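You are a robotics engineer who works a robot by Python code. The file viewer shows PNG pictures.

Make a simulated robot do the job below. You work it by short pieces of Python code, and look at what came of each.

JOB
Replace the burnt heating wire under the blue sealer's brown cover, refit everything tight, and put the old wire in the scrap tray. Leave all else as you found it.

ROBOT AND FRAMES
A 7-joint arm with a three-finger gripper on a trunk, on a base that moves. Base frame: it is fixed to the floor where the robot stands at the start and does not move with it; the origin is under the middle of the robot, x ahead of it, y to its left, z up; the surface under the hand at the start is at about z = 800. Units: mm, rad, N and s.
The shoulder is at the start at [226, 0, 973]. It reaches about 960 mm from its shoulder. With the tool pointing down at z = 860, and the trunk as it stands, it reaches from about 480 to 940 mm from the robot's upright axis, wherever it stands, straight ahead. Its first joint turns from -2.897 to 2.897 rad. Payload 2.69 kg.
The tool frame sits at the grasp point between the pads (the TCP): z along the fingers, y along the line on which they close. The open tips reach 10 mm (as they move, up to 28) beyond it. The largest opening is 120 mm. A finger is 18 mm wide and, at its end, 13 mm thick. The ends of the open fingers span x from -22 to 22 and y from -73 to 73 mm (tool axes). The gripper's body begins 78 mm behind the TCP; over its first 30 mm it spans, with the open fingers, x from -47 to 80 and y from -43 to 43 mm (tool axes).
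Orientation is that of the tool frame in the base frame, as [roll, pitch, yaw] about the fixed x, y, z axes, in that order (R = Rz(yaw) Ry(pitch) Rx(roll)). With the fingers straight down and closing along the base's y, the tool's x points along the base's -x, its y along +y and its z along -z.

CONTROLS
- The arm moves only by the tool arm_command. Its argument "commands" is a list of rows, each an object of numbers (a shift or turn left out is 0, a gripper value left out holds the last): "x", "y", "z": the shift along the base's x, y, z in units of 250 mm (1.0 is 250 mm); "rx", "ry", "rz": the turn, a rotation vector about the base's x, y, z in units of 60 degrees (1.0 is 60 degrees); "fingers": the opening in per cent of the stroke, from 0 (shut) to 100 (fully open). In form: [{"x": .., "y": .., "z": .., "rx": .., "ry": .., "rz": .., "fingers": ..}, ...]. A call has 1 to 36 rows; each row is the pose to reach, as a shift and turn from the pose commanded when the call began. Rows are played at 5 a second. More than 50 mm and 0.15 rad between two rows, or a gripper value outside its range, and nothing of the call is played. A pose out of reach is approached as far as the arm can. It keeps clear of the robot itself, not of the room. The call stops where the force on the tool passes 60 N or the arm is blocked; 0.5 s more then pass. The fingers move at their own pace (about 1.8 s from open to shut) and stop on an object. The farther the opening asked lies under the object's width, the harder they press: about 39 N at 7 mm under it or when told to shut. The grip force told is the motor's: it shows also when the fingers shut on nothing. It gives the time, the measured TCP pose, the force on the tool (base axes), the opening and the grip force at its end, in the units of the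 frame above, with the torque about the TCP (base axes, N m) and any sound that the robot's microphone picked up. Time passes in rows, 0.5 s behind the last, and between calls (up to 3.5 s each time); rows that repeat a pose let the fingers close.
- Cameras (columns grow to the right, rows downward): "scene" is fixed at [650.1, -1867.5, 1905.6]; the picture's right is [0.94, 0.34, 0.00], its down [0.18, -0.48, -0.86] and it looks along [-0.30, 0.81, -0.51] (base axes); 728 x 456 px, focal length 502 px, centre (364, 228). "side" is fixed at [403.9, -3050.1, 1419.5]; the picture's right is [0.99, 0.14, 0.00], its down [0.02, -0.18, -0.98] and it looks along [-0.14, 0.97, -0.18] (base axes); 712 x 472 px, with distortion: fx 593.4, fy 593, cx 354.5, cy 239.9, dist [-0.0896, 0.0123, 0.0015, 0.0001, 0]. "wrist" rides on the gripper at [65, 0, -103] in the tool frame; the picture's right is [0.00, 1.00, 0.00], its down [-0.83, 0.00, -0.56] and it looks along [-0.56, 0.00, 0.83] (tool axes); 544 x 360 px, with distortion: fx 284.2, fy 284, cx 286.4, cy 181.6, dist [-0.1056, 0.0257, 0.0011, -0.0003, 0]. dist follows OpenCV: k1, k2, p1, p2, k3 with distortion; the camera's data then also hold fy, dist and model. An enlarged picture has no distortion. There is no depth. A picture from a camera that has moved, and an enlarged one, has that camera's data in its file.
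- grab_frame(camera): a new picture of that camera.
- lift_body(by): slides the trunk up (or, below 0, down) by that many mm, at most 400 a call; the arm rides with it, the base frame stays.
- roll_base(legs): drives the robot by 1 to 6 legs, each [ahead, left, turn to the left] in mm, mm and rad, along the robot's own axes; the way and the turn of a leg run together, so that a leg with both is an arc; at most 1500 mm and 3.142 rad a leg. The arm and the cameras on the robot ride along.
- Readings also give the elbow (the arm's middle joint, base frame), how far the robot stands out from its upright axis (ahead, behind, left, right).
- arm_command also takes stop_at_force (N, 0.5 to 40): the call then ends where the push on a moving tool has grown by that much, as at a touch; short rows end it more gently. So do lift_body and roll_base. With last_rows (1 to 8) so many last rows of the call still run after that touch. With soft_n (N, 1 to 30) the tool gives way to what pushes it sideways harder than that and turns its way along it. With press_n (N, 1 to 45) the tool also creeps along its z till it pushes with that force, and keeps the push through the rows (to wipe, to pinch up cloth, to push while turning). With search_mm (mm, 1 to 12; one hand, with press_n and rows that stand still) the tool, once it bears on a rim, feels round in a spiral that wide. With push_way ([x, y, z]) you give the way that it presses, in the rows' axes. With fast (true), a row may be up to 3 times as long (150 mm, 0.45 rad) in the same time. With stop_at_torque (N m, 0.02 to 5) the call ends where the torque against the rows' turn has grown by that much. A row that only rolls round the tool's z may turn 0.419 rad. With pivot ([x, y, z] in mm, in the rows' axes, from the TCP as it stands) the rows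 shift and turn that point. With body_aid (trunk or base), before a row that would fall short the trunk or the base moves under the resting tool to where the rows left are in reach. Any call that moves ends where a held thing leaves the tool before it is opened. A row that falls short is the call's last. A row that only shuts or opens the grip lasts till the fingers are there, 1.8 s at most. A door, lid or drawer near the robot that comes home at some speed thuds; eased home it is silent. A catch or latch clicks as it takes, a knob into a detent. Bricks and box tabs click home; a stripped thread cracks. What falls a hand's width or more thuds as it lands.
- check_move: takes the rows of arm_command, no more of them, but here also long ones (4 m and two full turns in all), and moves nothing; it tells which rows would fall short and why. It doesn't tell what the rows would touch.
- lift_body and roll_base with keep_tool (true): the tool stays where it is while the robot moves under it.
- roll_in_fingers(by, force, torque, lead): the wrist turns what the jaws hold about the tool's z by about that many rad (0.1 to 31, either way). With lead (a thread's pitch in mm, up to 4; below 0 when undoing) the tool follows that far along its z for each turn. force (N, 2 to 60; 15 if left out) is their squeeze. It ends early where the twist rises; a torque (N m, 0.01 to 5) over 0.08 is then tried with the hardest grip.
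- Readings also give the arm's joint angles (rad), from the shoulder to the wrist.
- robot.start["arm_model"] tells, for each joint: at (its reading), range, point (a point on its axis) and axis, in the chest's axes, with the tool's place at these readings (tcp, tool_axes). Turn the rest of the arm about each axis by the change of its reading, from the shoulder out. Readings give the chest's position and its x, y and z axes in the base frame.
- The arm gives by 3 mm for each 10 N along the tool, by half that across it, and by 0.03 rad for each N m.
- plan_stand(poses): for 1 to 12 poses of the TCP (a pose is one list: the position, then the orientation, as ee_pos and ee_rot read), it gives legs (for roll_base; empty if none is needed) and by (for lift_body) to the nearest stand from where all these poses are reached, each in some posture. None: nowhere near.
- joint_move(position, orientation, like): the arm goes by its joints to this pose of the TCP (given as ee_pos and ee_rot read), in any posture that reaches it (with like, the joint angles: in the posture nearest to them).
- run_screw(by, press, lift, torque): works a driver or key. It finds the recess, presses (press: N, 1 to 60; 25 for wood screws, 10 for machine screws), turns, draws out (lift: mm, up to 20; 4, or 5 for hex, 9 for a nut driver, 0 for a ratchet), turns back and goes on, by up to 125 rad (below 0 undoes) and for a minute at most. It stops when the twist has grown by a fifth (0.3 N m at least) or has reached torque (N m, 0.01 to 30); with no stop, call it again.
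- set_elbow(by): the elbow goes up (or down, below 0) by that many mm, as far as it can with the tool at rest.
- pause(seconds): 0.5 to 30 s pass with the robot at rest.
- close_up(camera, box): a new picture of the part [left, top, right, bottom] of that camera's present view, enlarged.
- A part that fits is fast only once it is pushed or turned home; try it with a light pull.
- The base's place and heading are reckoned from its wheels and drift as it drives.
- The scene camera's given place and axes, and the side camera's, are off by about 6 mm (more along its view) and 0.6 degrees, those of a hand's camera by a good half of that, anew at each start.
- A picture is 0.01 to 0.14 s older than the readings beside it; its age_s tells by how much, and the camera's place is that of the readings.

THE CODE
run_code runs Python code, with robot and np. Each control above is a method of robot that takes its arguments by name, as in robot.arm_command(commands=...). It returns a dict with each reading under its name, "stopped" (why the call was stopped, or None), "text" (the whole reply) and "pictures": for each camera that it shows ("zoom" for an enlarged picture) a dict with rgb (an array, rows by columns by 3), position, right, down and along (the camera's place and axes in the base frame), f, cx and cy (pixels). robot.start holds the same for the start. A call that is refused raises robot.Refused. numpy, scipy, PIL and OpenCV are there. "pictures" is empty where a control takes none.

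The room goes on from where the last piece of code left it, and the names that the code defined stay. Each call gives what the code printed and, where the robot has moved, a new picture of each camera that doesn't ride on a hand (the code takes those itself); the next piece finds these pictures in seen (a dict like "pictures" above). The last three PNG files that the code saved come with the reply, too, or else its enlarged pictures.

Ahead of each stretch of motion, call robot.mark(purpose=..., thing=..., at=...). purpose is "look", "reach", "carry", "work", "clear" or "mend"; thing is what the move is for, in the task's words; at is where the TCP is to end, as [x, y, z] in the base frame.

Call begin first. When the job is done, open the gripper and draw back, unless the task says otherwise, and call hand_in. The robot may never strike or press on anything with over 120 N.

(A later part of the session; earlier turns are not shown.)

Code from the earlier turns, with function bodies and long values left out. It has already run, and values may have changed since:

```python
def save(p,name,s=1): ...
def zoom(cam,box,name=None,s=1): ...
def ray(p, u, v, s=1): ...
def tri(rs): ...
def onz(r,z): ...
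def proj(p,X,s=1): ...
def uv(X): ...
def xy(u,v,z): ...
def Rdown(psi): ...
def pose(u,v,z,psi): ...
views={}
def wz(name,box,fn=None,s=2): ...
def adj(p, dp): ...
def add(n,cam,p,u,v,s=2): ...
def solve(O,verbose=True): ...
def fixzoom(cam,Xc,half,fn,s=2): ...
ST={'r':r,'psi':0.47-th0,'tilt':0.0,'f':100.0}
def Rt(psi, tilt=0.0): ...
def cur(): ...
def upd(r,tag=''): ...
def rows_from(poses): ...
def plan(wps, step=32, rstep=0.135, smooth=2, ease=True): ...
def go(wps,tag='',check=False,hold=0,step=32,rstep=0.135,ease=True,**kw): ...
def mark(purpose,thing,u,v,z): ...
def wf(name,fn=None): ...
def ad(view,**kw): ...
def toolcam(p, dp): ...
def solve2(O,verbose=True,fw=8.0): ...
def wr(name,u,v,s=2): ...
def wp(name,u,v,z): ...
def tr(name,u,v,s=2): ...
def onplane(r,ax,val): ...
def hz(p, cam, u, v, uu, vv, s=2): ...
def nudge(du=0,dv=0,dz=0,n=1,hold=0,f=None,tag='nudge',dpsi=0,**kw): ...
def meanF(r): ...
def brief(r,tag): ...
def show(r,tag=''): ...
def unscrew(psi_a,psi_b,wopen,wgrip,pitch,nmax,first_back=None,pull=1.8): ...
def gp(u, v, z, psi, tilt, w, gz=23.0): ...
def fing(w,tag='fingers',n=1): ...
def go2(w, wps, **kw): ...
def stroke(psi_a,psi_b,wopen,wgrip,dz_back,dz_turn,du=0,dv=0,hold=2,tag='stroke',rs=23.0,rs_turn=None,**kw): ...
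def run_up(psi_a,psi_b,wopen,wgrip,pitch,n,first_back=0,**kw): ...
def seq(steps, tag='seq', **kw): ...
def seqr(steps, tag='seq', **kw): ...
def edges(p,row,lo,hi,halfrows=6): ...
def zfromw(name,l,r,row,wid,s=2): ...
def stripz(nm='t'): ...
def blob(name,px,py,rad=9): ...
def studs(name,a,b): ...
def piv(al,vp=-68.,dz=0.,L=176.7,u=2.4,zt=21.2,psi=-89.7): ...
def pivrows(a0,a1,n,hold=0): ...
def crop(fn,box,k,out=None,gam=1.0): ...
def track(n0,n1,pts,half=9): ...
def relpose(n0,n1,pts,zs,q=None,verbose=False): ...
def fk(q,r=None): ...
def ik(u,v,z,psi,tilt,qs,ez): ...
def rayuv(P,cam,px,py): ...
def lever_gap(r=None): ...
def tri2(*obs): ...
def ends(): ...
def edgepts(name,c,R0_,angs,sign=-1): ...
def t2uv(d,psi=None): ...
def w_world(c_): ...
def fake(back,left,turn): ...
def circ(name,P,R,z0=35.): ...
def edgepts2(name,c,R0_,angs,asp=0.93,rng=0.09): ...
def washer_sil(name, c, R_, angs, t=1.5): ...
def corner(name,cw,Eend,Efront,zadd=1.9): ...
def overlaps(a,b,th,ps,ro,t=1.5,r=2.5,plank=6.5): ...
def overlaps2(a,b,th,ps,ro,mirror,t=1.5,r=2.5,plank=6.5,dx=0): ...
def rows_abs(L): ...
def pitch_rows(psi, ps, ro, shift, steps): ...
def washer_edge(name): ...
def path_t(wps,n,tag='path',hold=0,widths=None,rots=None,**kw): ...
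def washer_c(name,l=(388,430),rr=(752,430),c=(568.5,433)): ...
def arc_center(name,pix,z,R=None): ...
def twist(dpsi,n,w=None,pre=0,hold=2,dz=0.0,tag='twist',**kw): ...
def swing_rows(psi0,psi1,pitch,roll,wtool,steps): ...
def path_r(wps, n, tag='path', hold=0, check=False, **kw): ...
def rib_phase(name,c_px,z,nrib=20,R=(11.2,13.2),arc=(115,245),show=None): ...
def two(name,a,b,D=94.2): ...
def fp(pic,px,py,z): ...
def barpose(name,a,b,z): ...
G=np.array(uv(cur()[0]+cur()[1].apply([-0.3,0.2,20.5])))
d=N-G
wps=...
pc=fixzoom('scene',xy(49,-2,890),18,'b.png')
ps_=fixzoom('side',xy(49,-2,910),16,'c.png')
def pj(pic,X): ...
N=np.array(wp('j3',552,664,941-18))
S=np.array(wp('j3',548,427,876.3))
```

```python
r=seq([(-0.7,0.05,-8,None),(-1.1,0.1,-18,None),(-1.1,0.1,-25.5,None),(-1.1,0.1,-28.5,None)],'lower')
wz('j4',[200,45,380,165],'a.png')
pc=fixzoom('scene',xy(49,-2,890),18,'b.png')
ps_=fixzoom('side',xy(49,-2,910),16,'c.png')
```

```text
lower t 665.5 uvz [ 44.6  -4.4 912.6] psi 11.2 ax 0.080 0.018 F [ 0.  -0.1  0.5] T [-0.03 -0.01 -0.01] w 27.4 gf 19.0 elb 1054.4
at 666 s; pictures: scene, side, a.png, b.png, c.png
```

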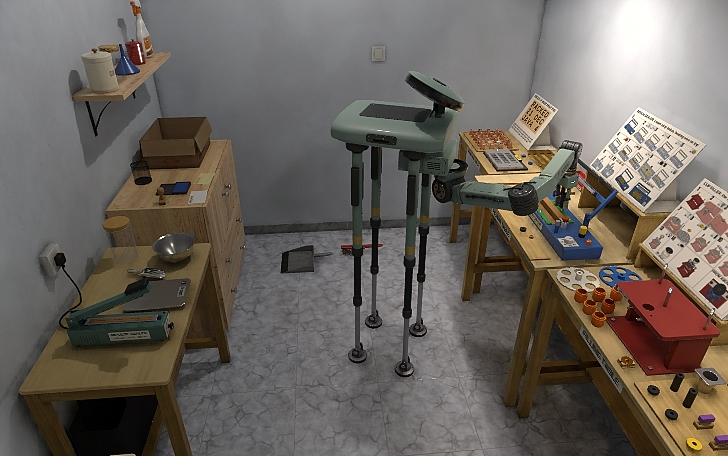

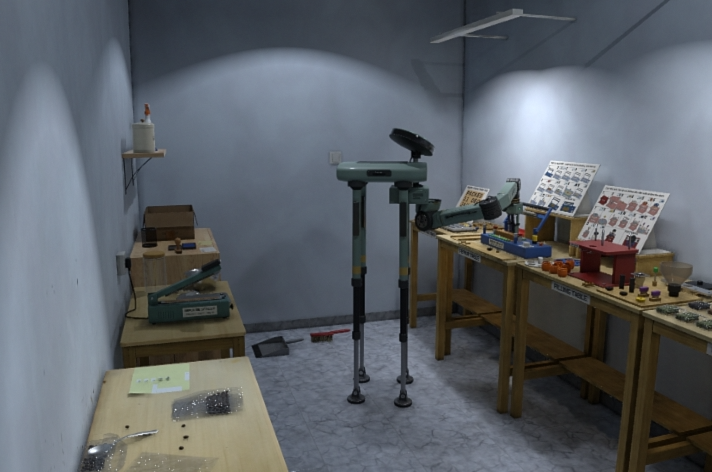

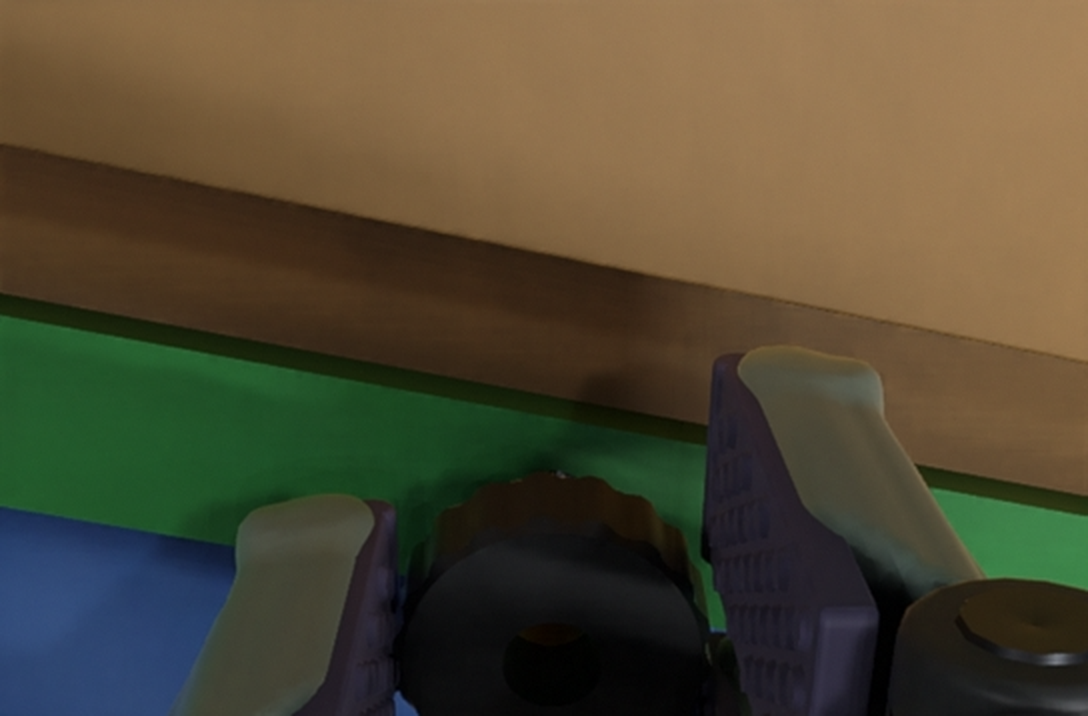

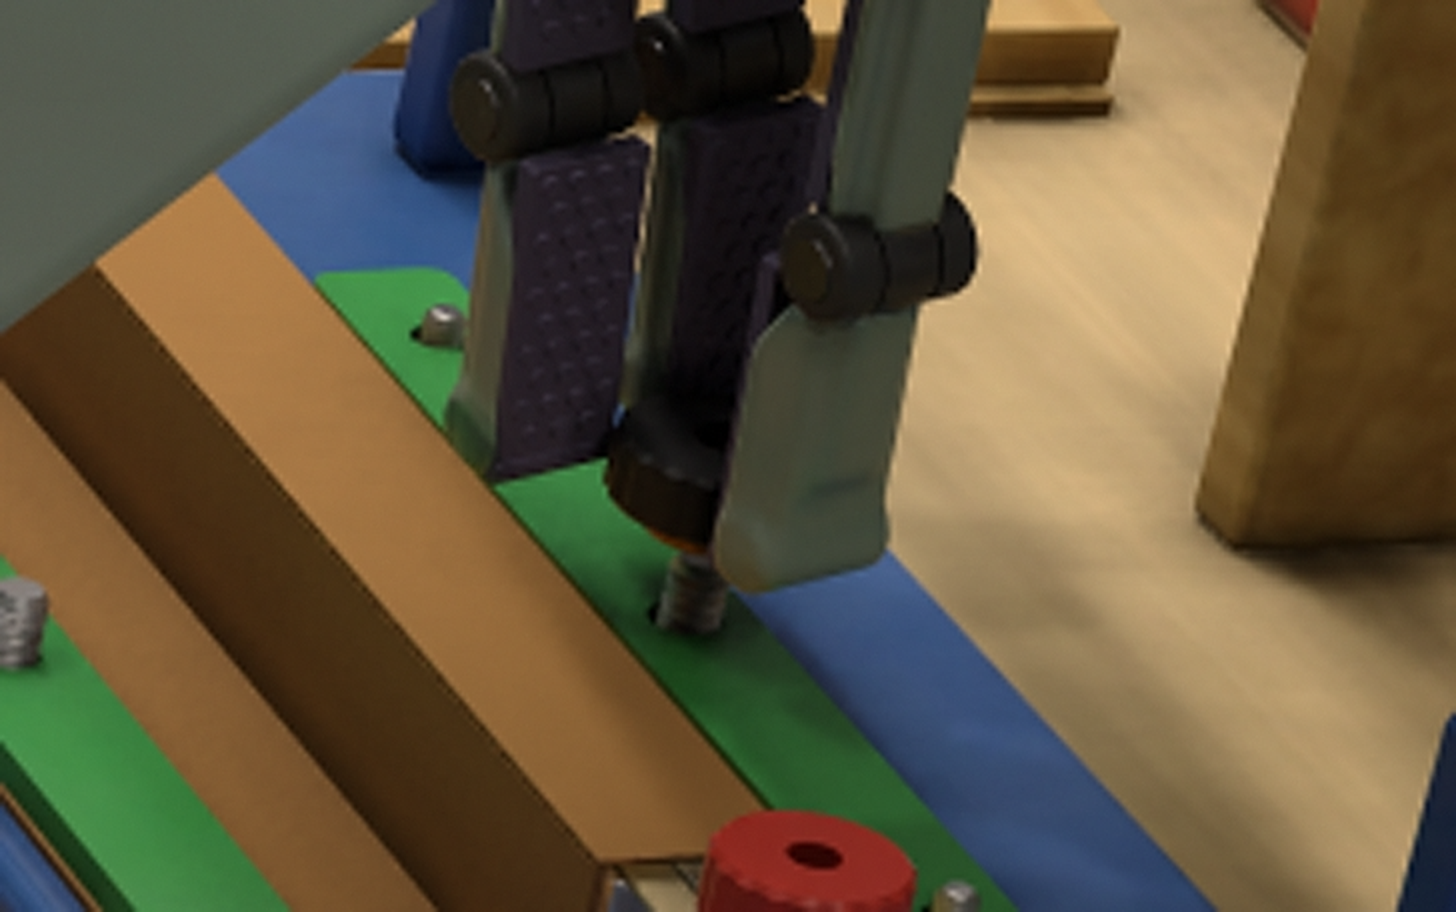

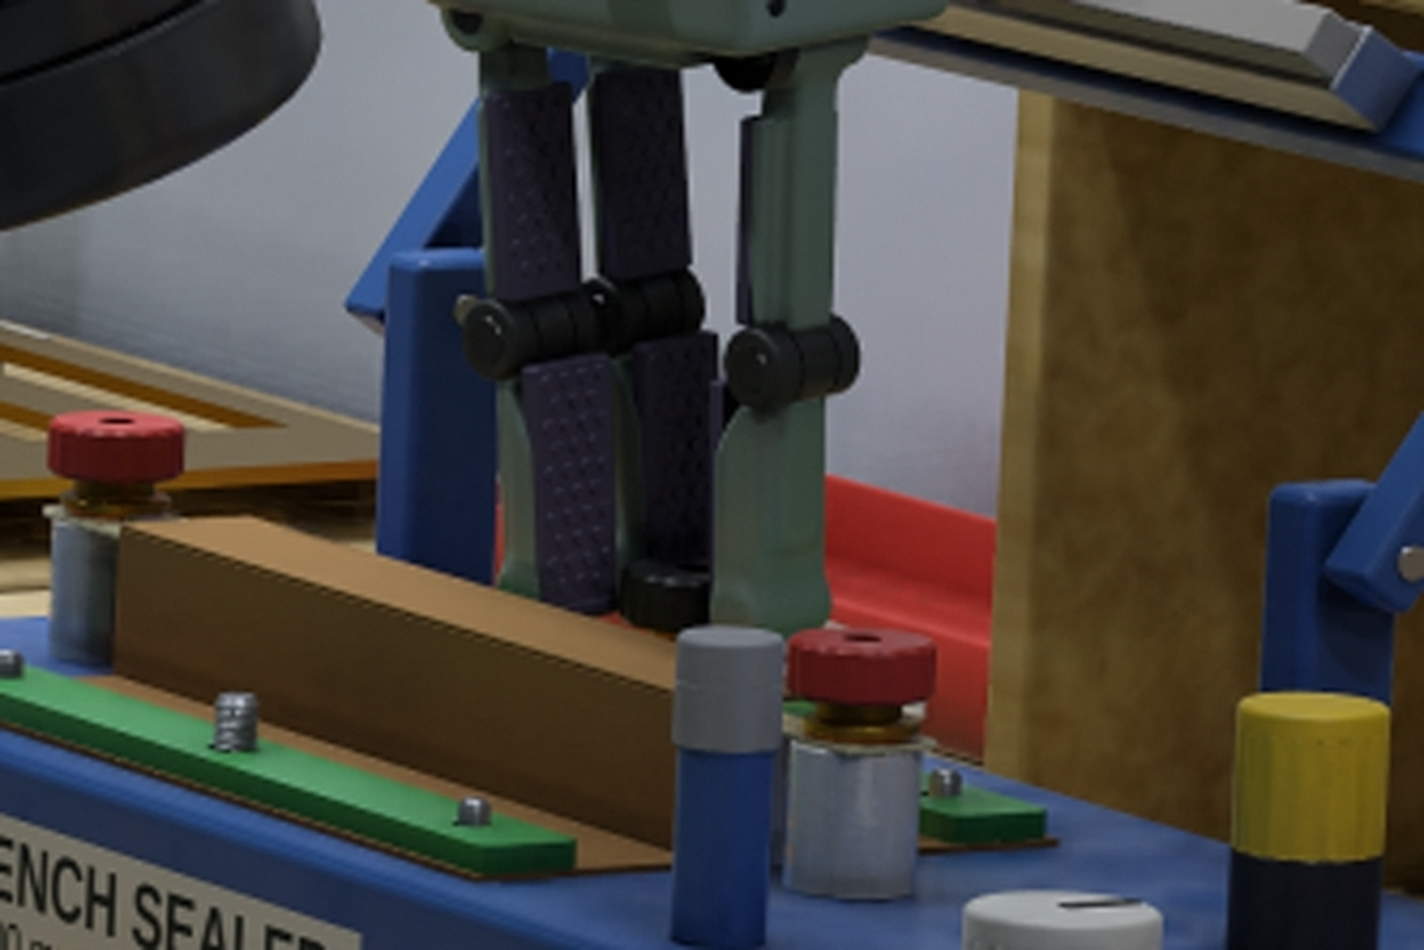

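```python
r=seq([(0.3,0.2,-k,None) for k in (1.5,3.2,5,7,9,11)],'seat blkB',stop_at_force=4)
wz('j5',[200,75,380,195],'a.png')
pc=fixzoom('scene',xy(49,-2,890),18,'b.png')
```

```text
seat blkB t 667.5 uvz [ 46.6  -5.4 904.4] psi 11.2 ax 0.080 0.015 F [ 0.  -0.4  1.1] T [-0.03 -0.03  0.02] w 27.3 gf 18.2 elb 1050.3 STOP stopped in row 6: the force on the tool changed by as much as was asked; the commanded pose now lies on the row's line, as far along as the tool got
    stopped in row 6: the force on the tool changed by as much as was asked; the commanded pose now lies on the row's line, as far along as the tool got
at 667 s; pictures: scene, side, a.png, b.png
```

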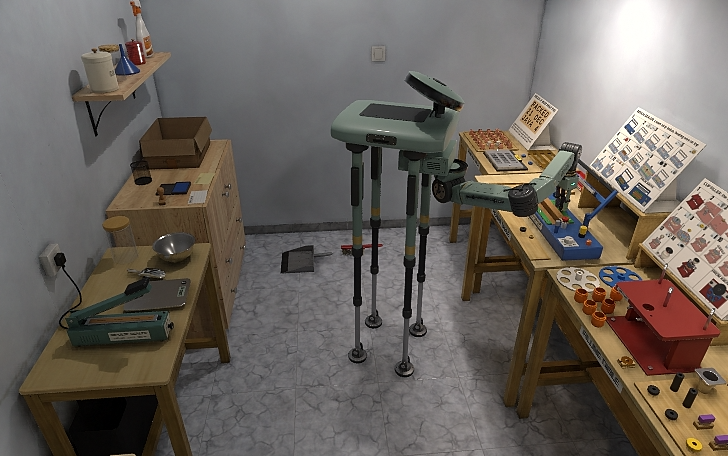

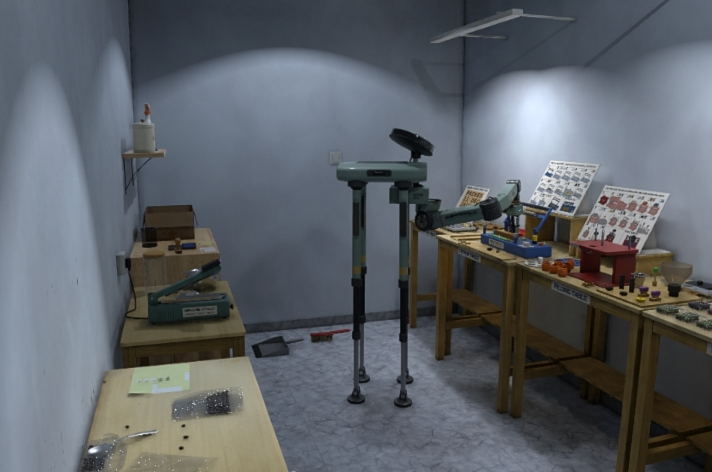

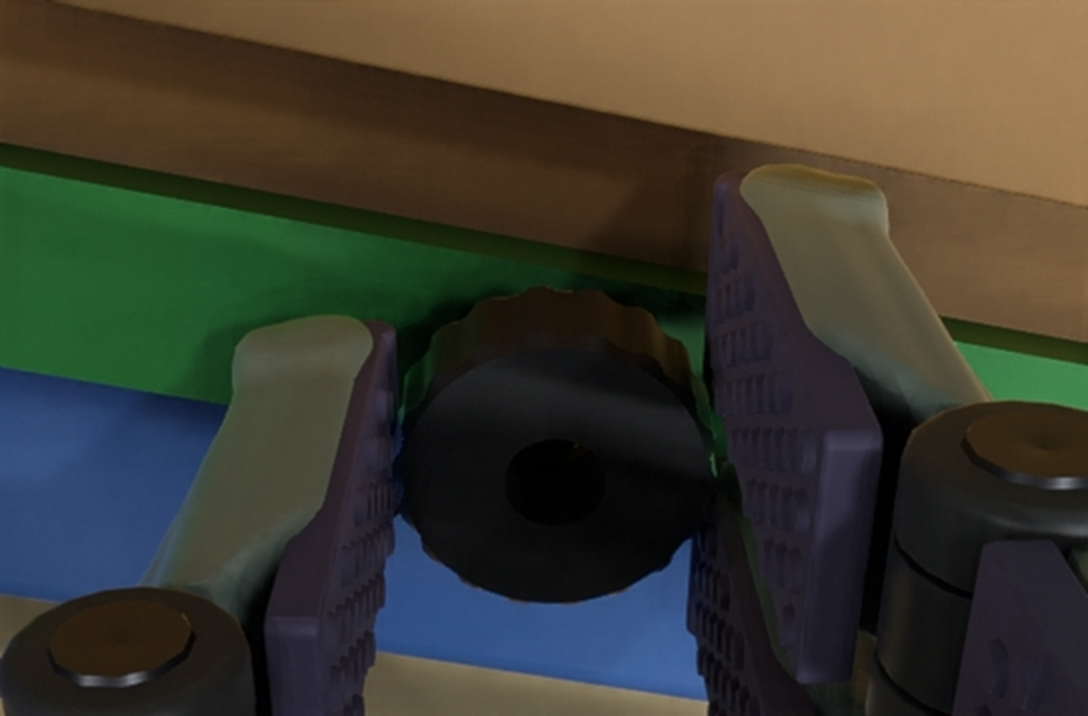

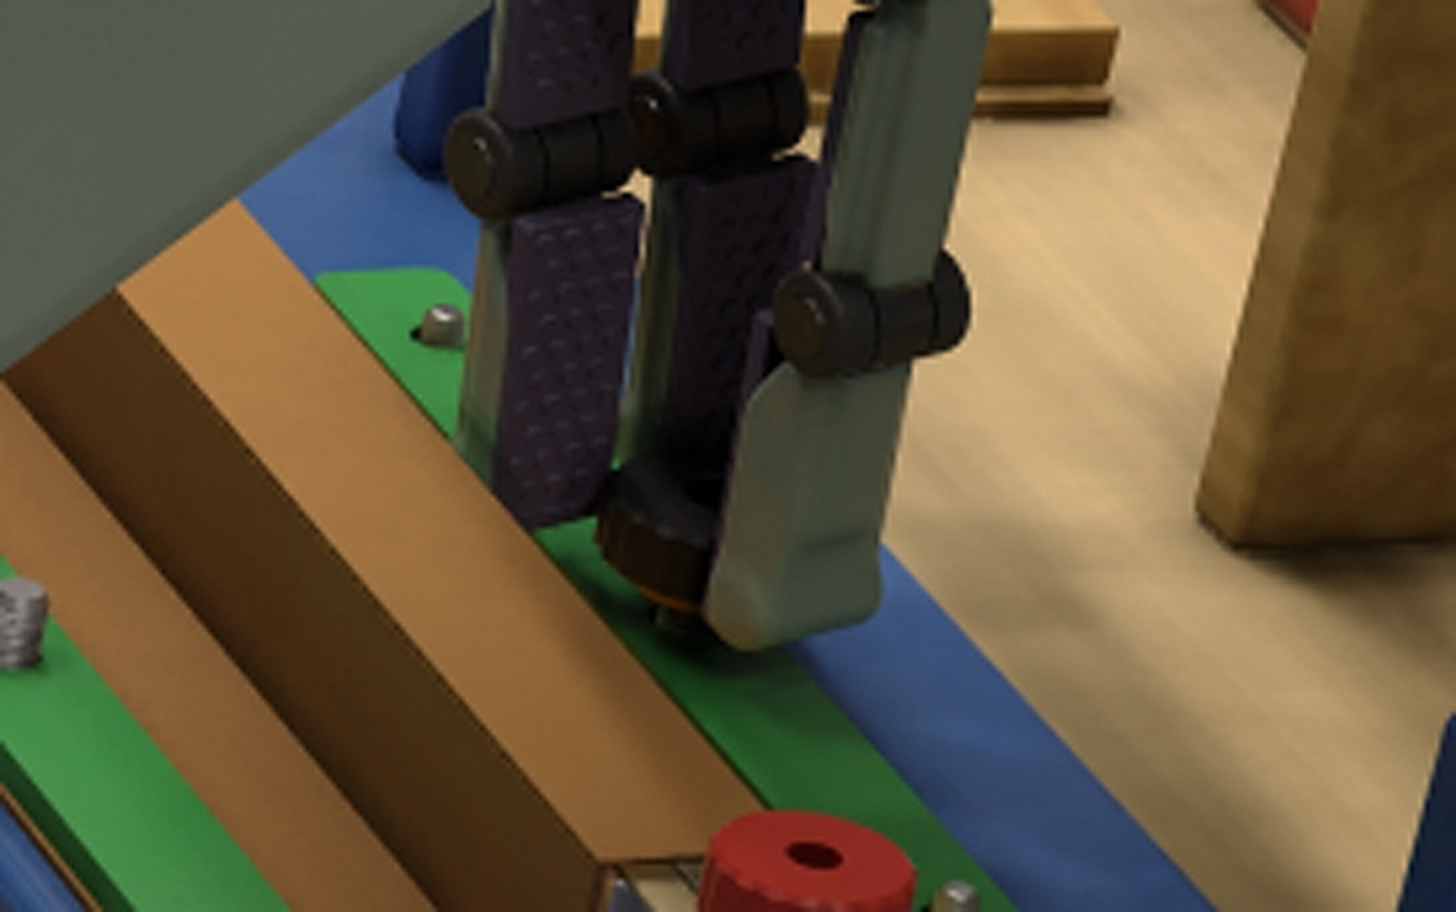

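```python
mark('work','rear black nut',48,-3,897)
r=stroke(11,-98,34,23,-0.6,-0.7,hold=1,tag='b1',stop_at_torque=0.2)
for k in range(2):
    if r['stopped']: break
    r=stroke(11,-98,34,23.5,0.0,-0.6,hold=1,tag='b%d'%(k+2),stop_at_torque=0.2)
wz('j6',[200,75,380,195],'a.png')
pc=fixzoom('scene',xy(49,-2,890),18,'b.png')
```

```text
b1 t 669.3 uvz [ 49.9  -0.6 904.3] psi -98.4 ax -0.010 -0.078 F [4.1 1.5 4.2] T [ 0.02 -0.13 -0.01] w 27.3 gf 16.0 elb 1111.0 
b2 t 673.6 uvz [ 48.8  -1.  901.1] psi -97.9 ax -0.009 -0.076 F [5.5 2.5 1.1] T [ 0.05 -0.01  0.03] w 26.7 gf 14.3 elb 1109.1 
b3 t 678.1 uvz [ 49.1  -0.3 900.4] psi -98.0 ax -0.007 -0.076 F [3.  4.6 1.1] T [ 0.13 -0.13  0.02] w 26.7 gf 15.9 elb 1105.3
at 678 s; pictures: scene, side, a.png, b.png
```

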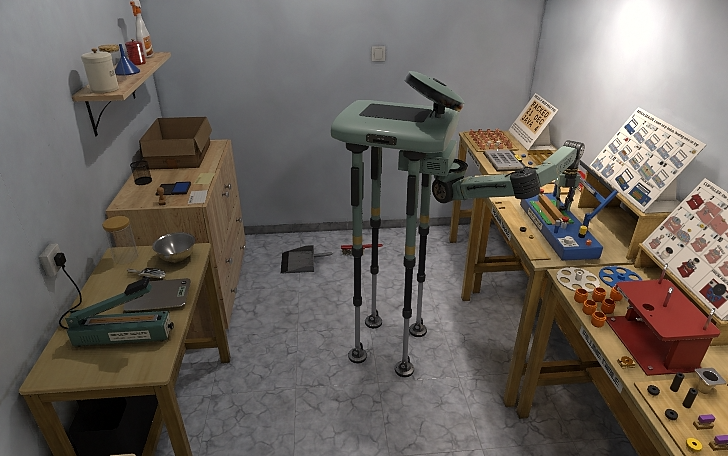

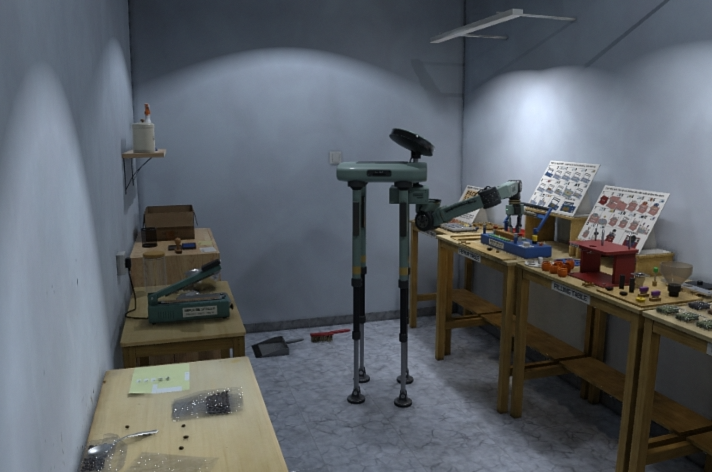

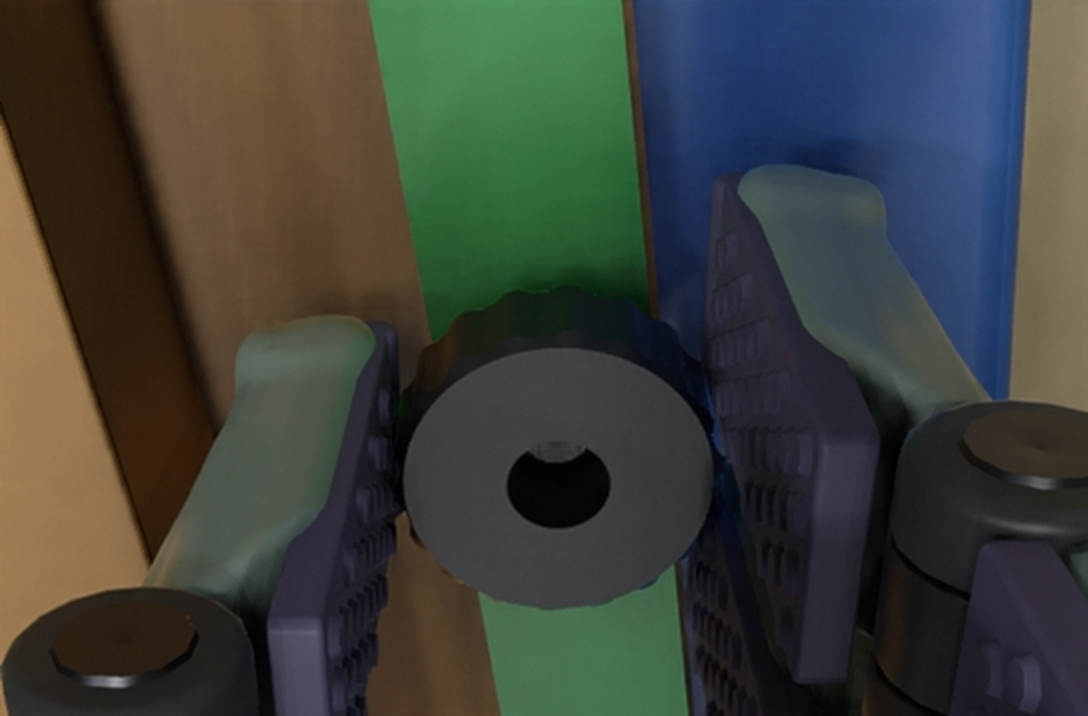

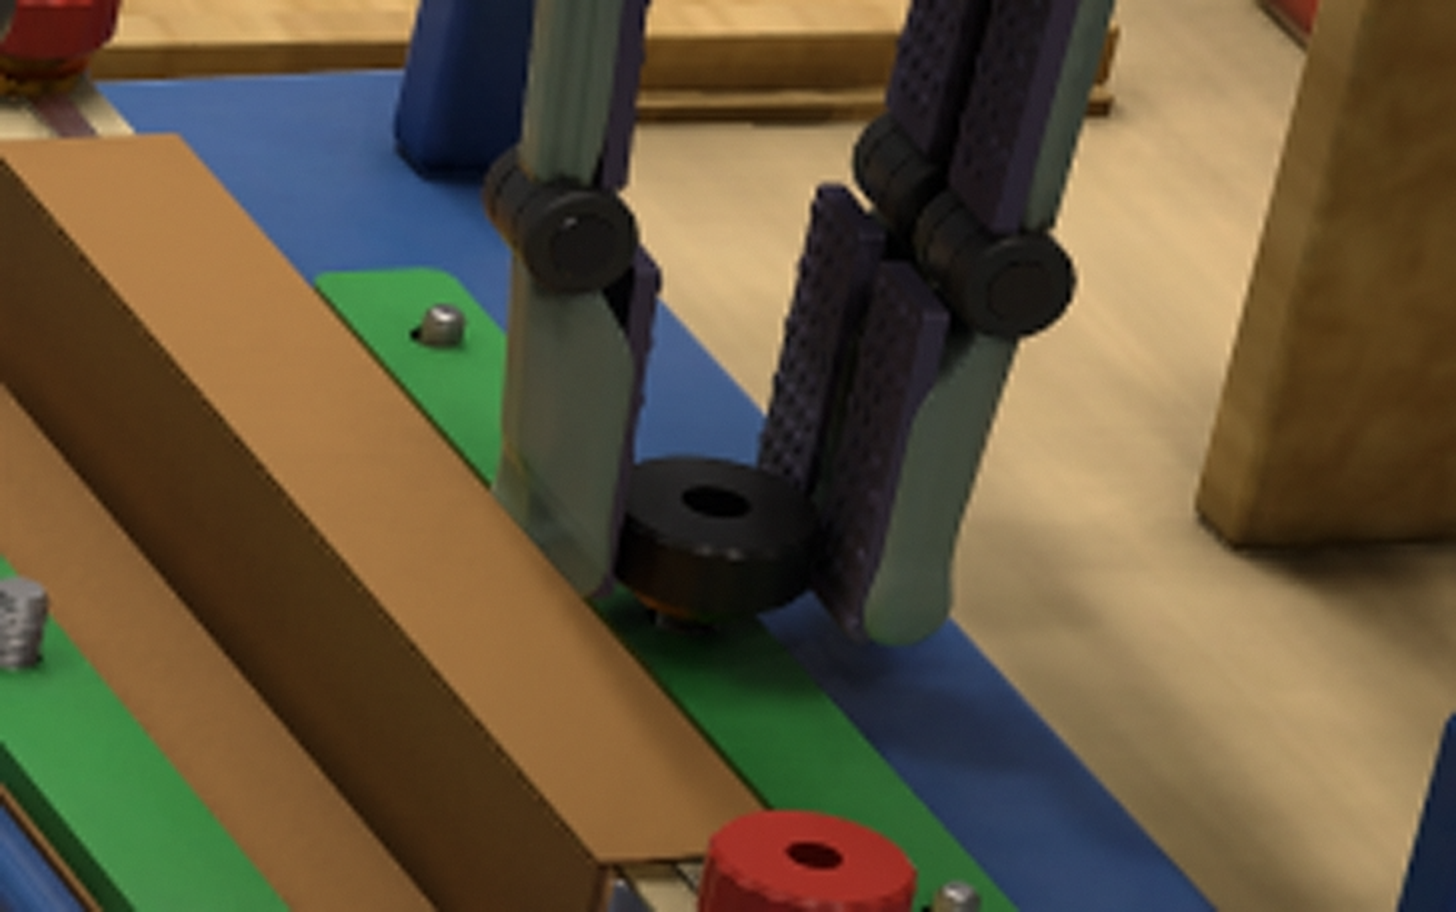

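```python
for k in range(12):
    r=stroke(11,-98,34,23.5,0.6 if k==0 else 0.0,-0.6,du=0.3 if k==0 else 0,dv=0.3 if k==0 else 0,hold=1,tag='b%d'%(k+4),stop_at_torque=0.14)
    if r['stopped'] or uv(cur()[0])[2]<893.5: break
wz('j7',[200,75,380,195],'a.png')
pc=fixzoom('scene',xy(49,-2,890),18,'b.png')
```

```text
b4 t 682.4 uvz [ 49.2  -0.1 900.7] psi -98.2 ax -0.011 -0.080 F [0.6 2.8 1.2] T [0.08 0.01 0.04] w 26.7 gf 14.1 elb 1103.8 
b5 t 686.3 uvz [ 48.    0.3 901.5] psi -97.9 ax -0.007 -0.080 F [4.5 4.5 1.9] T [ 0.09 -0.03  0.02] w 26.7 gf 14.6 elb 1105.1 
b6 t 690.8 uvz [ 48.   -0.  901.1] psi -97.8 ax -0.003 -0.073 F [ 4.8  4.2 -0.2] T [ 0.1  -0.07  0.02] w 26.7 gf 14.1 elb 1102.9 
b7 t 695.0 uvz [ 49.5  -0.8 899.2] psi -98.1 ax -0.008 -0.079 F [4.5 4.3 0.4] T [ 0.13 -0.04  0.03] w 26.7 gf 14.6 elb 1102.5 
b8 t 699.3 uvz [ 49.6  -0.5 898.7] psi -98.0 ax -0.007 -0.078 F [4.4 3.3 1. ] T [ 0.1  -0.05  0.03] w 26.7 gf 14.5 elb 1101.7 
b9 t 703.8 uvz [ 49.5  -0.8 898.9] psi -98.1 ax -0.002 -0.075 F [6.  3.5 2.6] T [ 0.07 -0.11  0.07] w 26.7 gf 14.0 elb 1099.9 
b10 t 708.1 uvz [ 49.7   0.1 896.6] psi -98.0 ax -0.013 -0.081 F [3.8 2.2 0.3] T [ 0.02 -0.08  0.06] w 26.7 gf 11.1 elb 1099.8 
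b11 t 712.3 uvz [ 49.8   0.5 896.7] psi -98.0 ax -0.012 -0.079 F [4.1 4.9 0.1] T [0.16 0.02 0.06] w 26.7 gf 13.5 elb 1099.8 
b12 t 716.9 uvz [ 49.7   0.5 896.5] psi -97.9 ax -0.006 -0.079 F [6.6 3.7 0.3] T [ 0.08 -0.15  0.06] w 26.7 gf 13.9 elb 1101.1 
b13 t 721.0 uvz [ 47.   -0.8 896. ] psi -55.9 ax 0.046 -0.062 F [0.7 1.5 1.5] T [ 0.07  0.   -0.05] w 26.7 gf 14.1 elb 1074.0 STOP stopped in row 12: the torque grew by the amount asked; the commanded pose is now the measured one
    stopped in row 12: the torque grew by the amount asked; the commanded pose is now the measured one
at 721 s; pictures: scene, side, a.png, b.png
```

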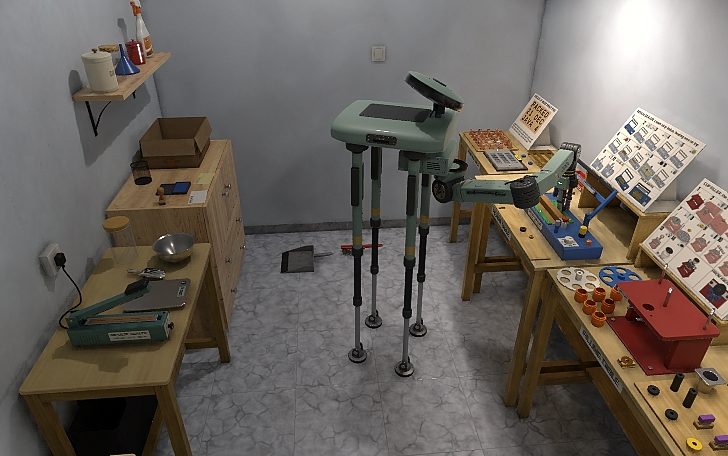

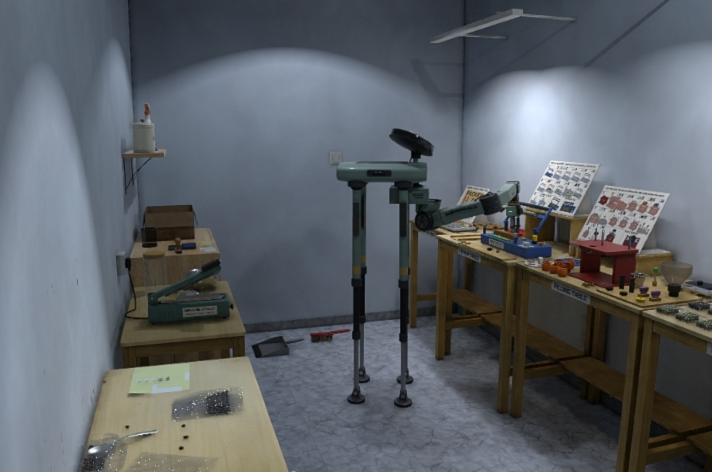

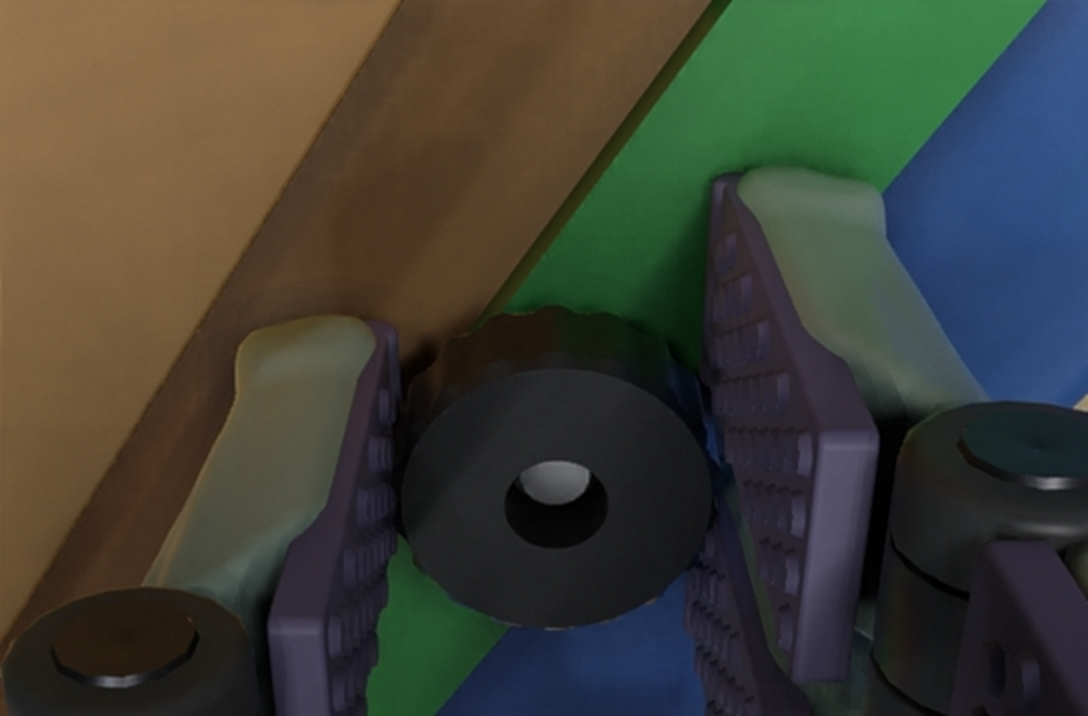

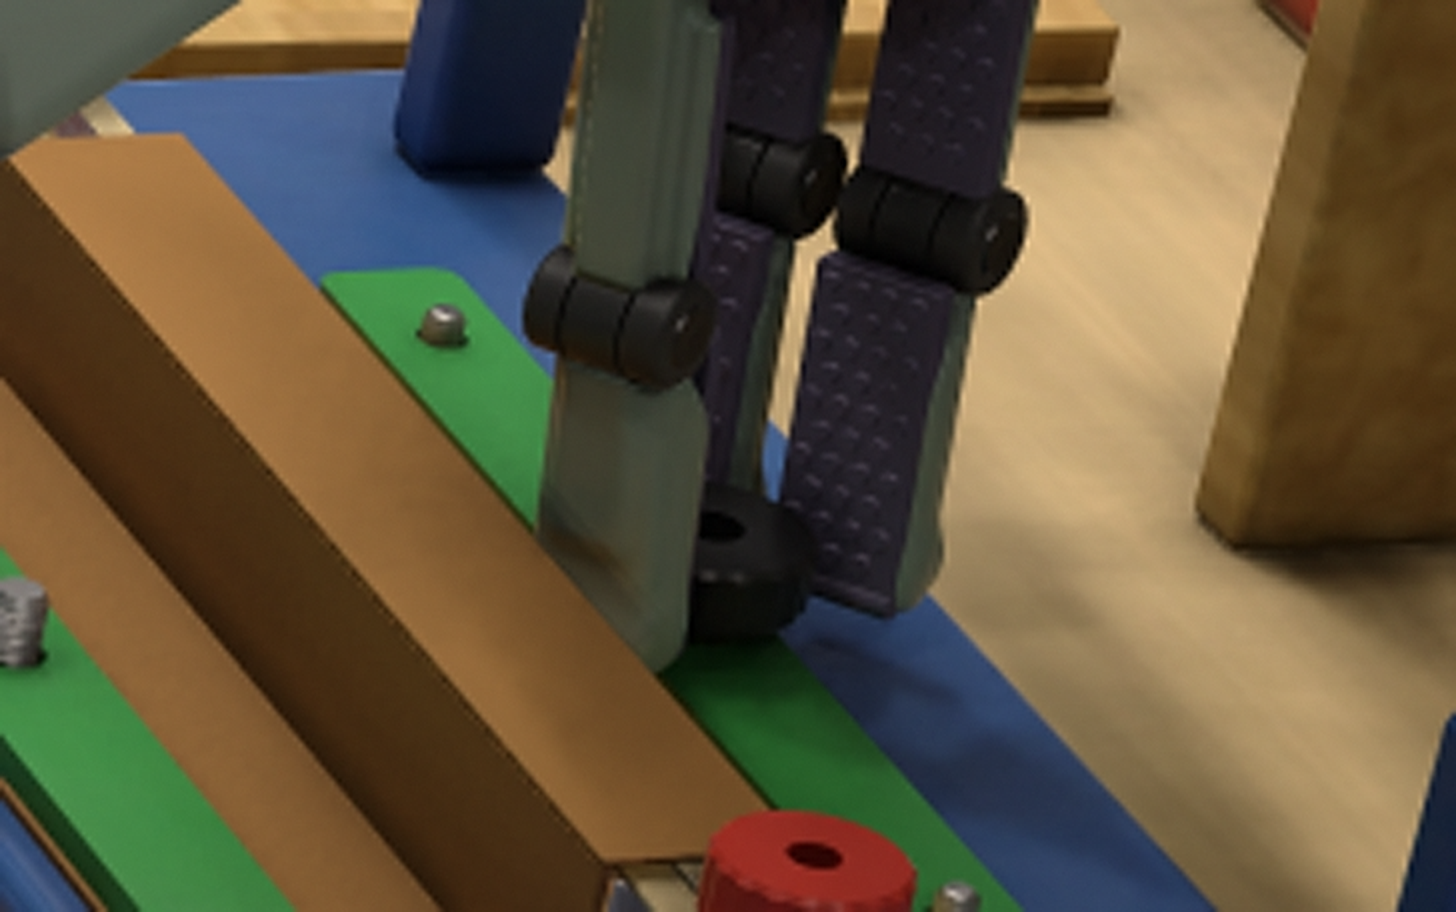

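```python
for n in ['D','D1','D2','D3','E','E1','E2','E3','t','t2','t3','t4','t5','F','G','G1','G2','G3','H','H1']:
    p=views[n];print(n,round(p['f'],1),np.round(uv(np.array(p['position'])),1),np.round(uv(p['tcp'][0]),1) if 'tcp' in p else None)
print(np.round(uv(np.array(views['j7']['position'])),1))
```

```text
D 284.2 [  18.7   49.  1066.9] [-44.9  60.  964.4]
D1 799.3 [  18.7   49.  1066.9] None
D2 754.9 [  18.7   49.  1066.9] None
D3 615.8 [  18.7   49.  1066.9] None
E 284.2 [ -62.   -64.3 1019. ] [-44.8  -1.3 916.4]
E1 826.4 [ -62.   -64.3 1019. ] None
E2 485.3 [ -62.   -64.3 1019. ] None
E3 889.4 [ -62.   -64.3 1019. ] None
t 1331.8 [   3.2   64.5 1017.9] None
t2 826.4 [ 18.3 -24.4 997.9] None
t3 826.4 [  19.3   11.3 1000.3] None
t4 826.4 [  19.2   12.7 1003.6] None
t5 826.4 [  19.2   12.4 1008.3] None
F 284.2 [-90.   -1.  954.6] [-130.   -49.7  852. ]
G 284.2 [  58.2   71.7 1017.7] [ 50.6  -0.2 920.6]
G1 826.4 [  58.2   71.7 1017.7] None
G2 866.4 [  58.2   71.7 1017.7] None
G3 857.4 [  58.2   71.7 1017.7] None
H 284.2 [ -45.    63.1 1010.5] [-45.8  -1.8 907.5]
H1 585.9 [ -45.    63.1 1010.5] None
[  4.9  59.8 994.7]
at 721 s; pictures: none, as the robot has not moved
```

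```python
save(views['G1'],'a.png',2);save(views['E1'],'b.png',2);save(views['t2'],'c.png',2)
```

```text
at 721 s; pictures: a.png, b.png, c.png
```

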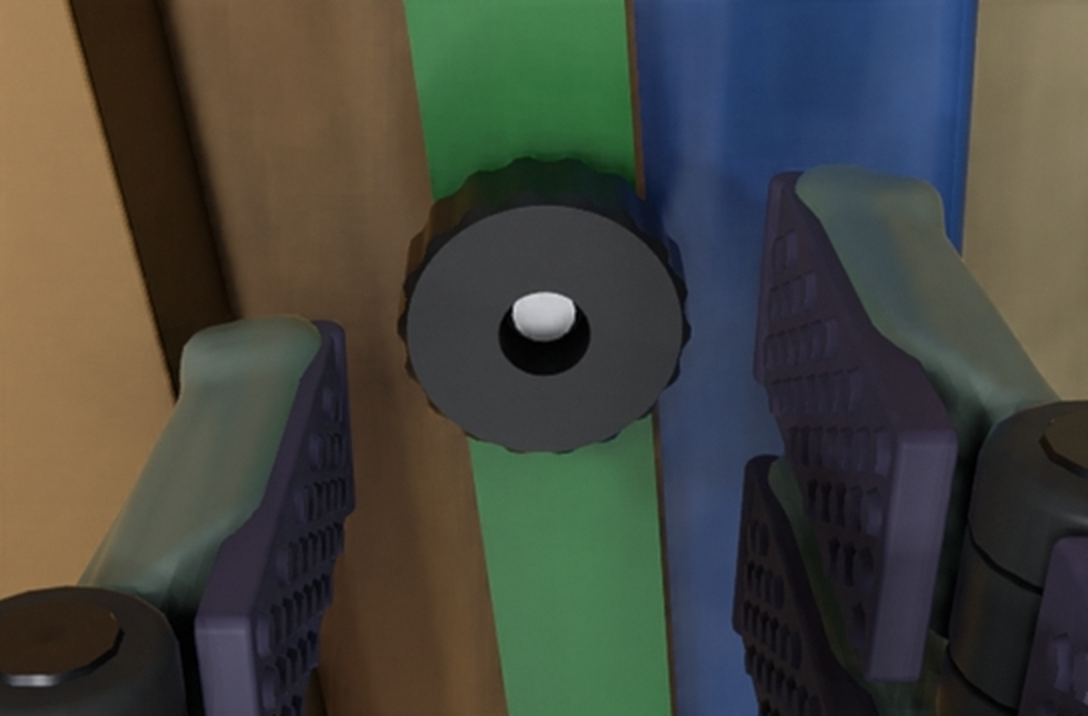

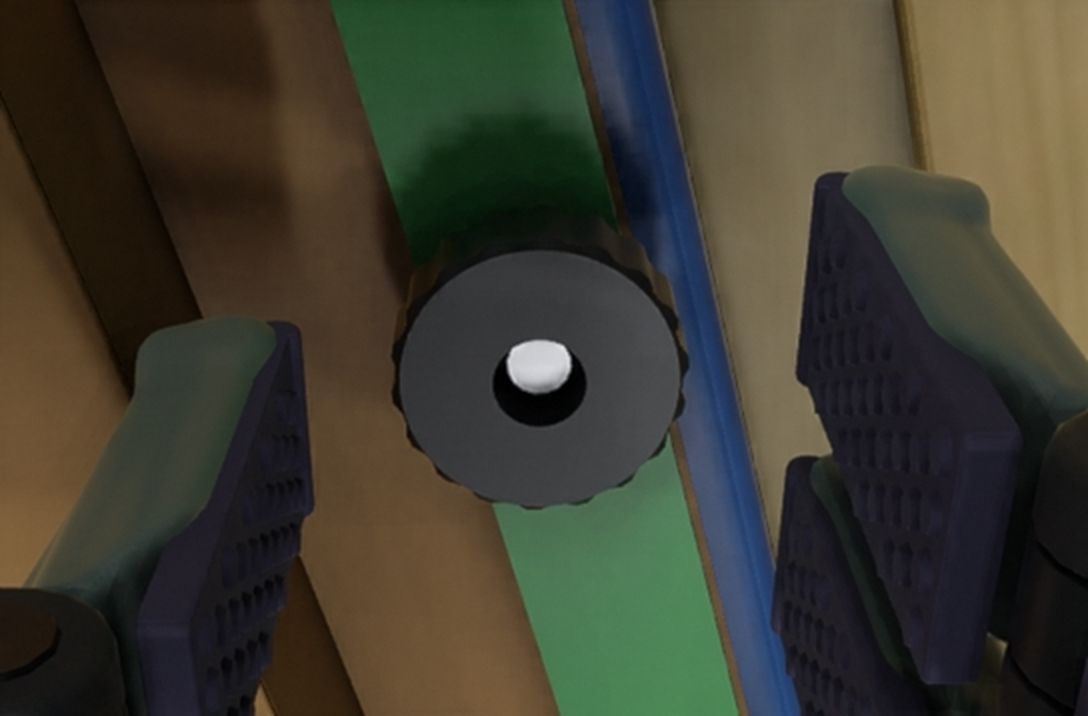

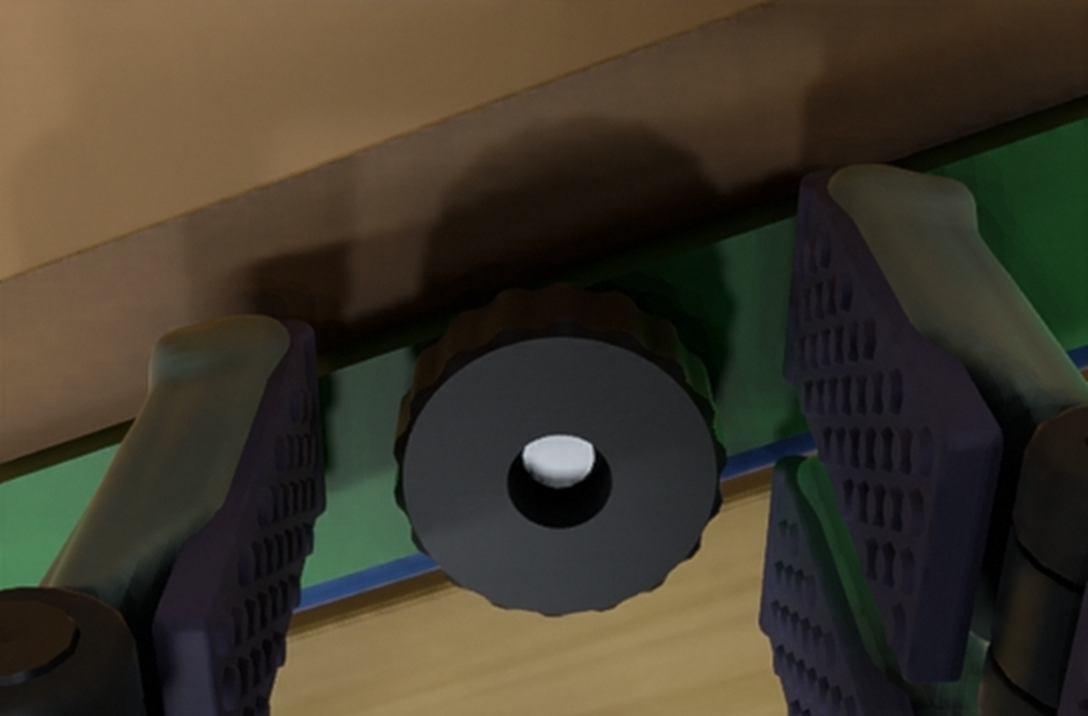

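```python
r=twist(-42,8,w=14,pre=1,tag='tightB1')
print(r['ft_torque'])
wz('j8',[200,75,380,195],'a.png')
```

```text
tightB1 t 723.5 uvz [ 50.1   0.3 895.5] psi -98.0 ax -0.006 -0.074 F [2.  3.3 0.2] T [ 0.12 -0.06  0.01] w 26.7 gf 37.1 elb 1096.3 
[0.13, 0.0, 0.01]
at 724 s; pictures: scene, side, a.png
```

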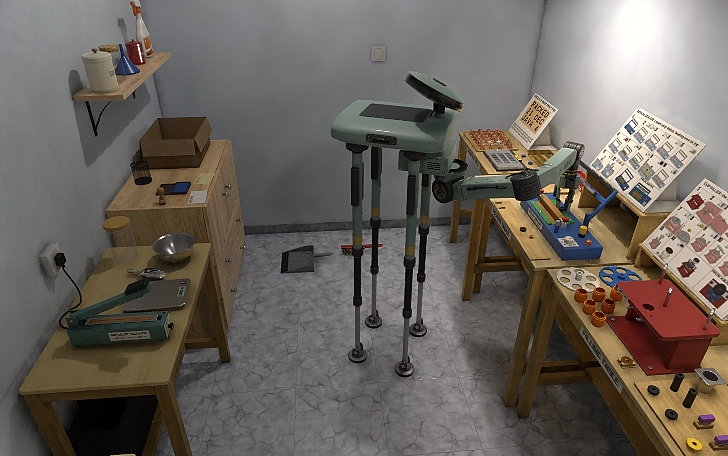

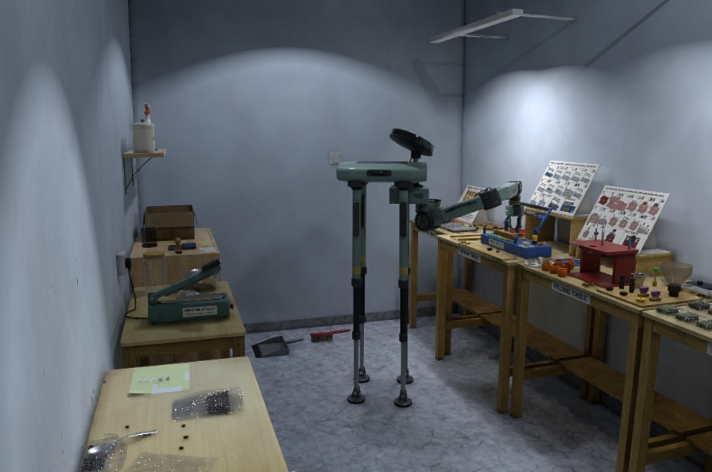

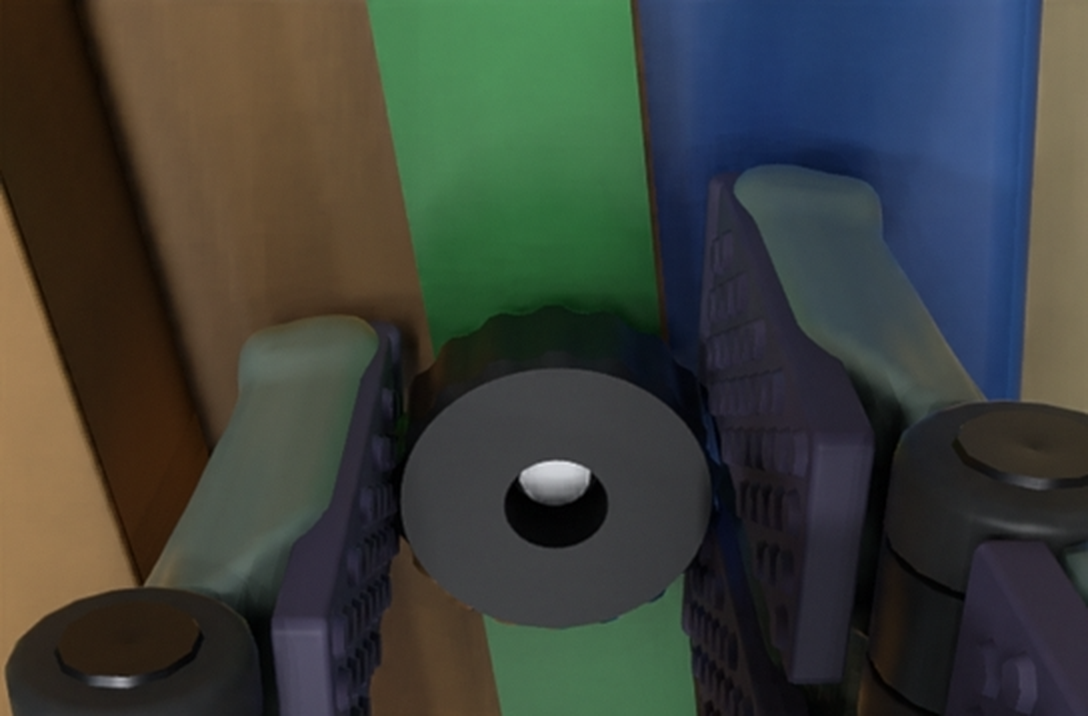

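```python
r=stroke(11,-98,34,14,0.0,-0.3,du=0.2,dv=0.3,hold=2,rs_turn=8,tag='tightB2',stop_at_torque=0.35)
print(r['ft_torque'])
wz('j9',[200,75,380,195],'a.png')
```

```text
tightB2 t 728.9 uvz [ 47.6  -1.1 895.6] psi -55.5 ax 0.042 -0.049 F [-0.5 -0.4 -0.2] T [ 0.13 -0.01 -0.13] w 26.7 gf 38.8 elb 1075.5 STOP stopped in row 18: the torque grew by the amount asked; the commanded pose is now the measured one
    stopped in row 18: the torque grew by the amount asked; the commanded pose is now the measured one
[0.12, 0.04, -0.13]
at 729 s; pictures: scene, side, a.png
```

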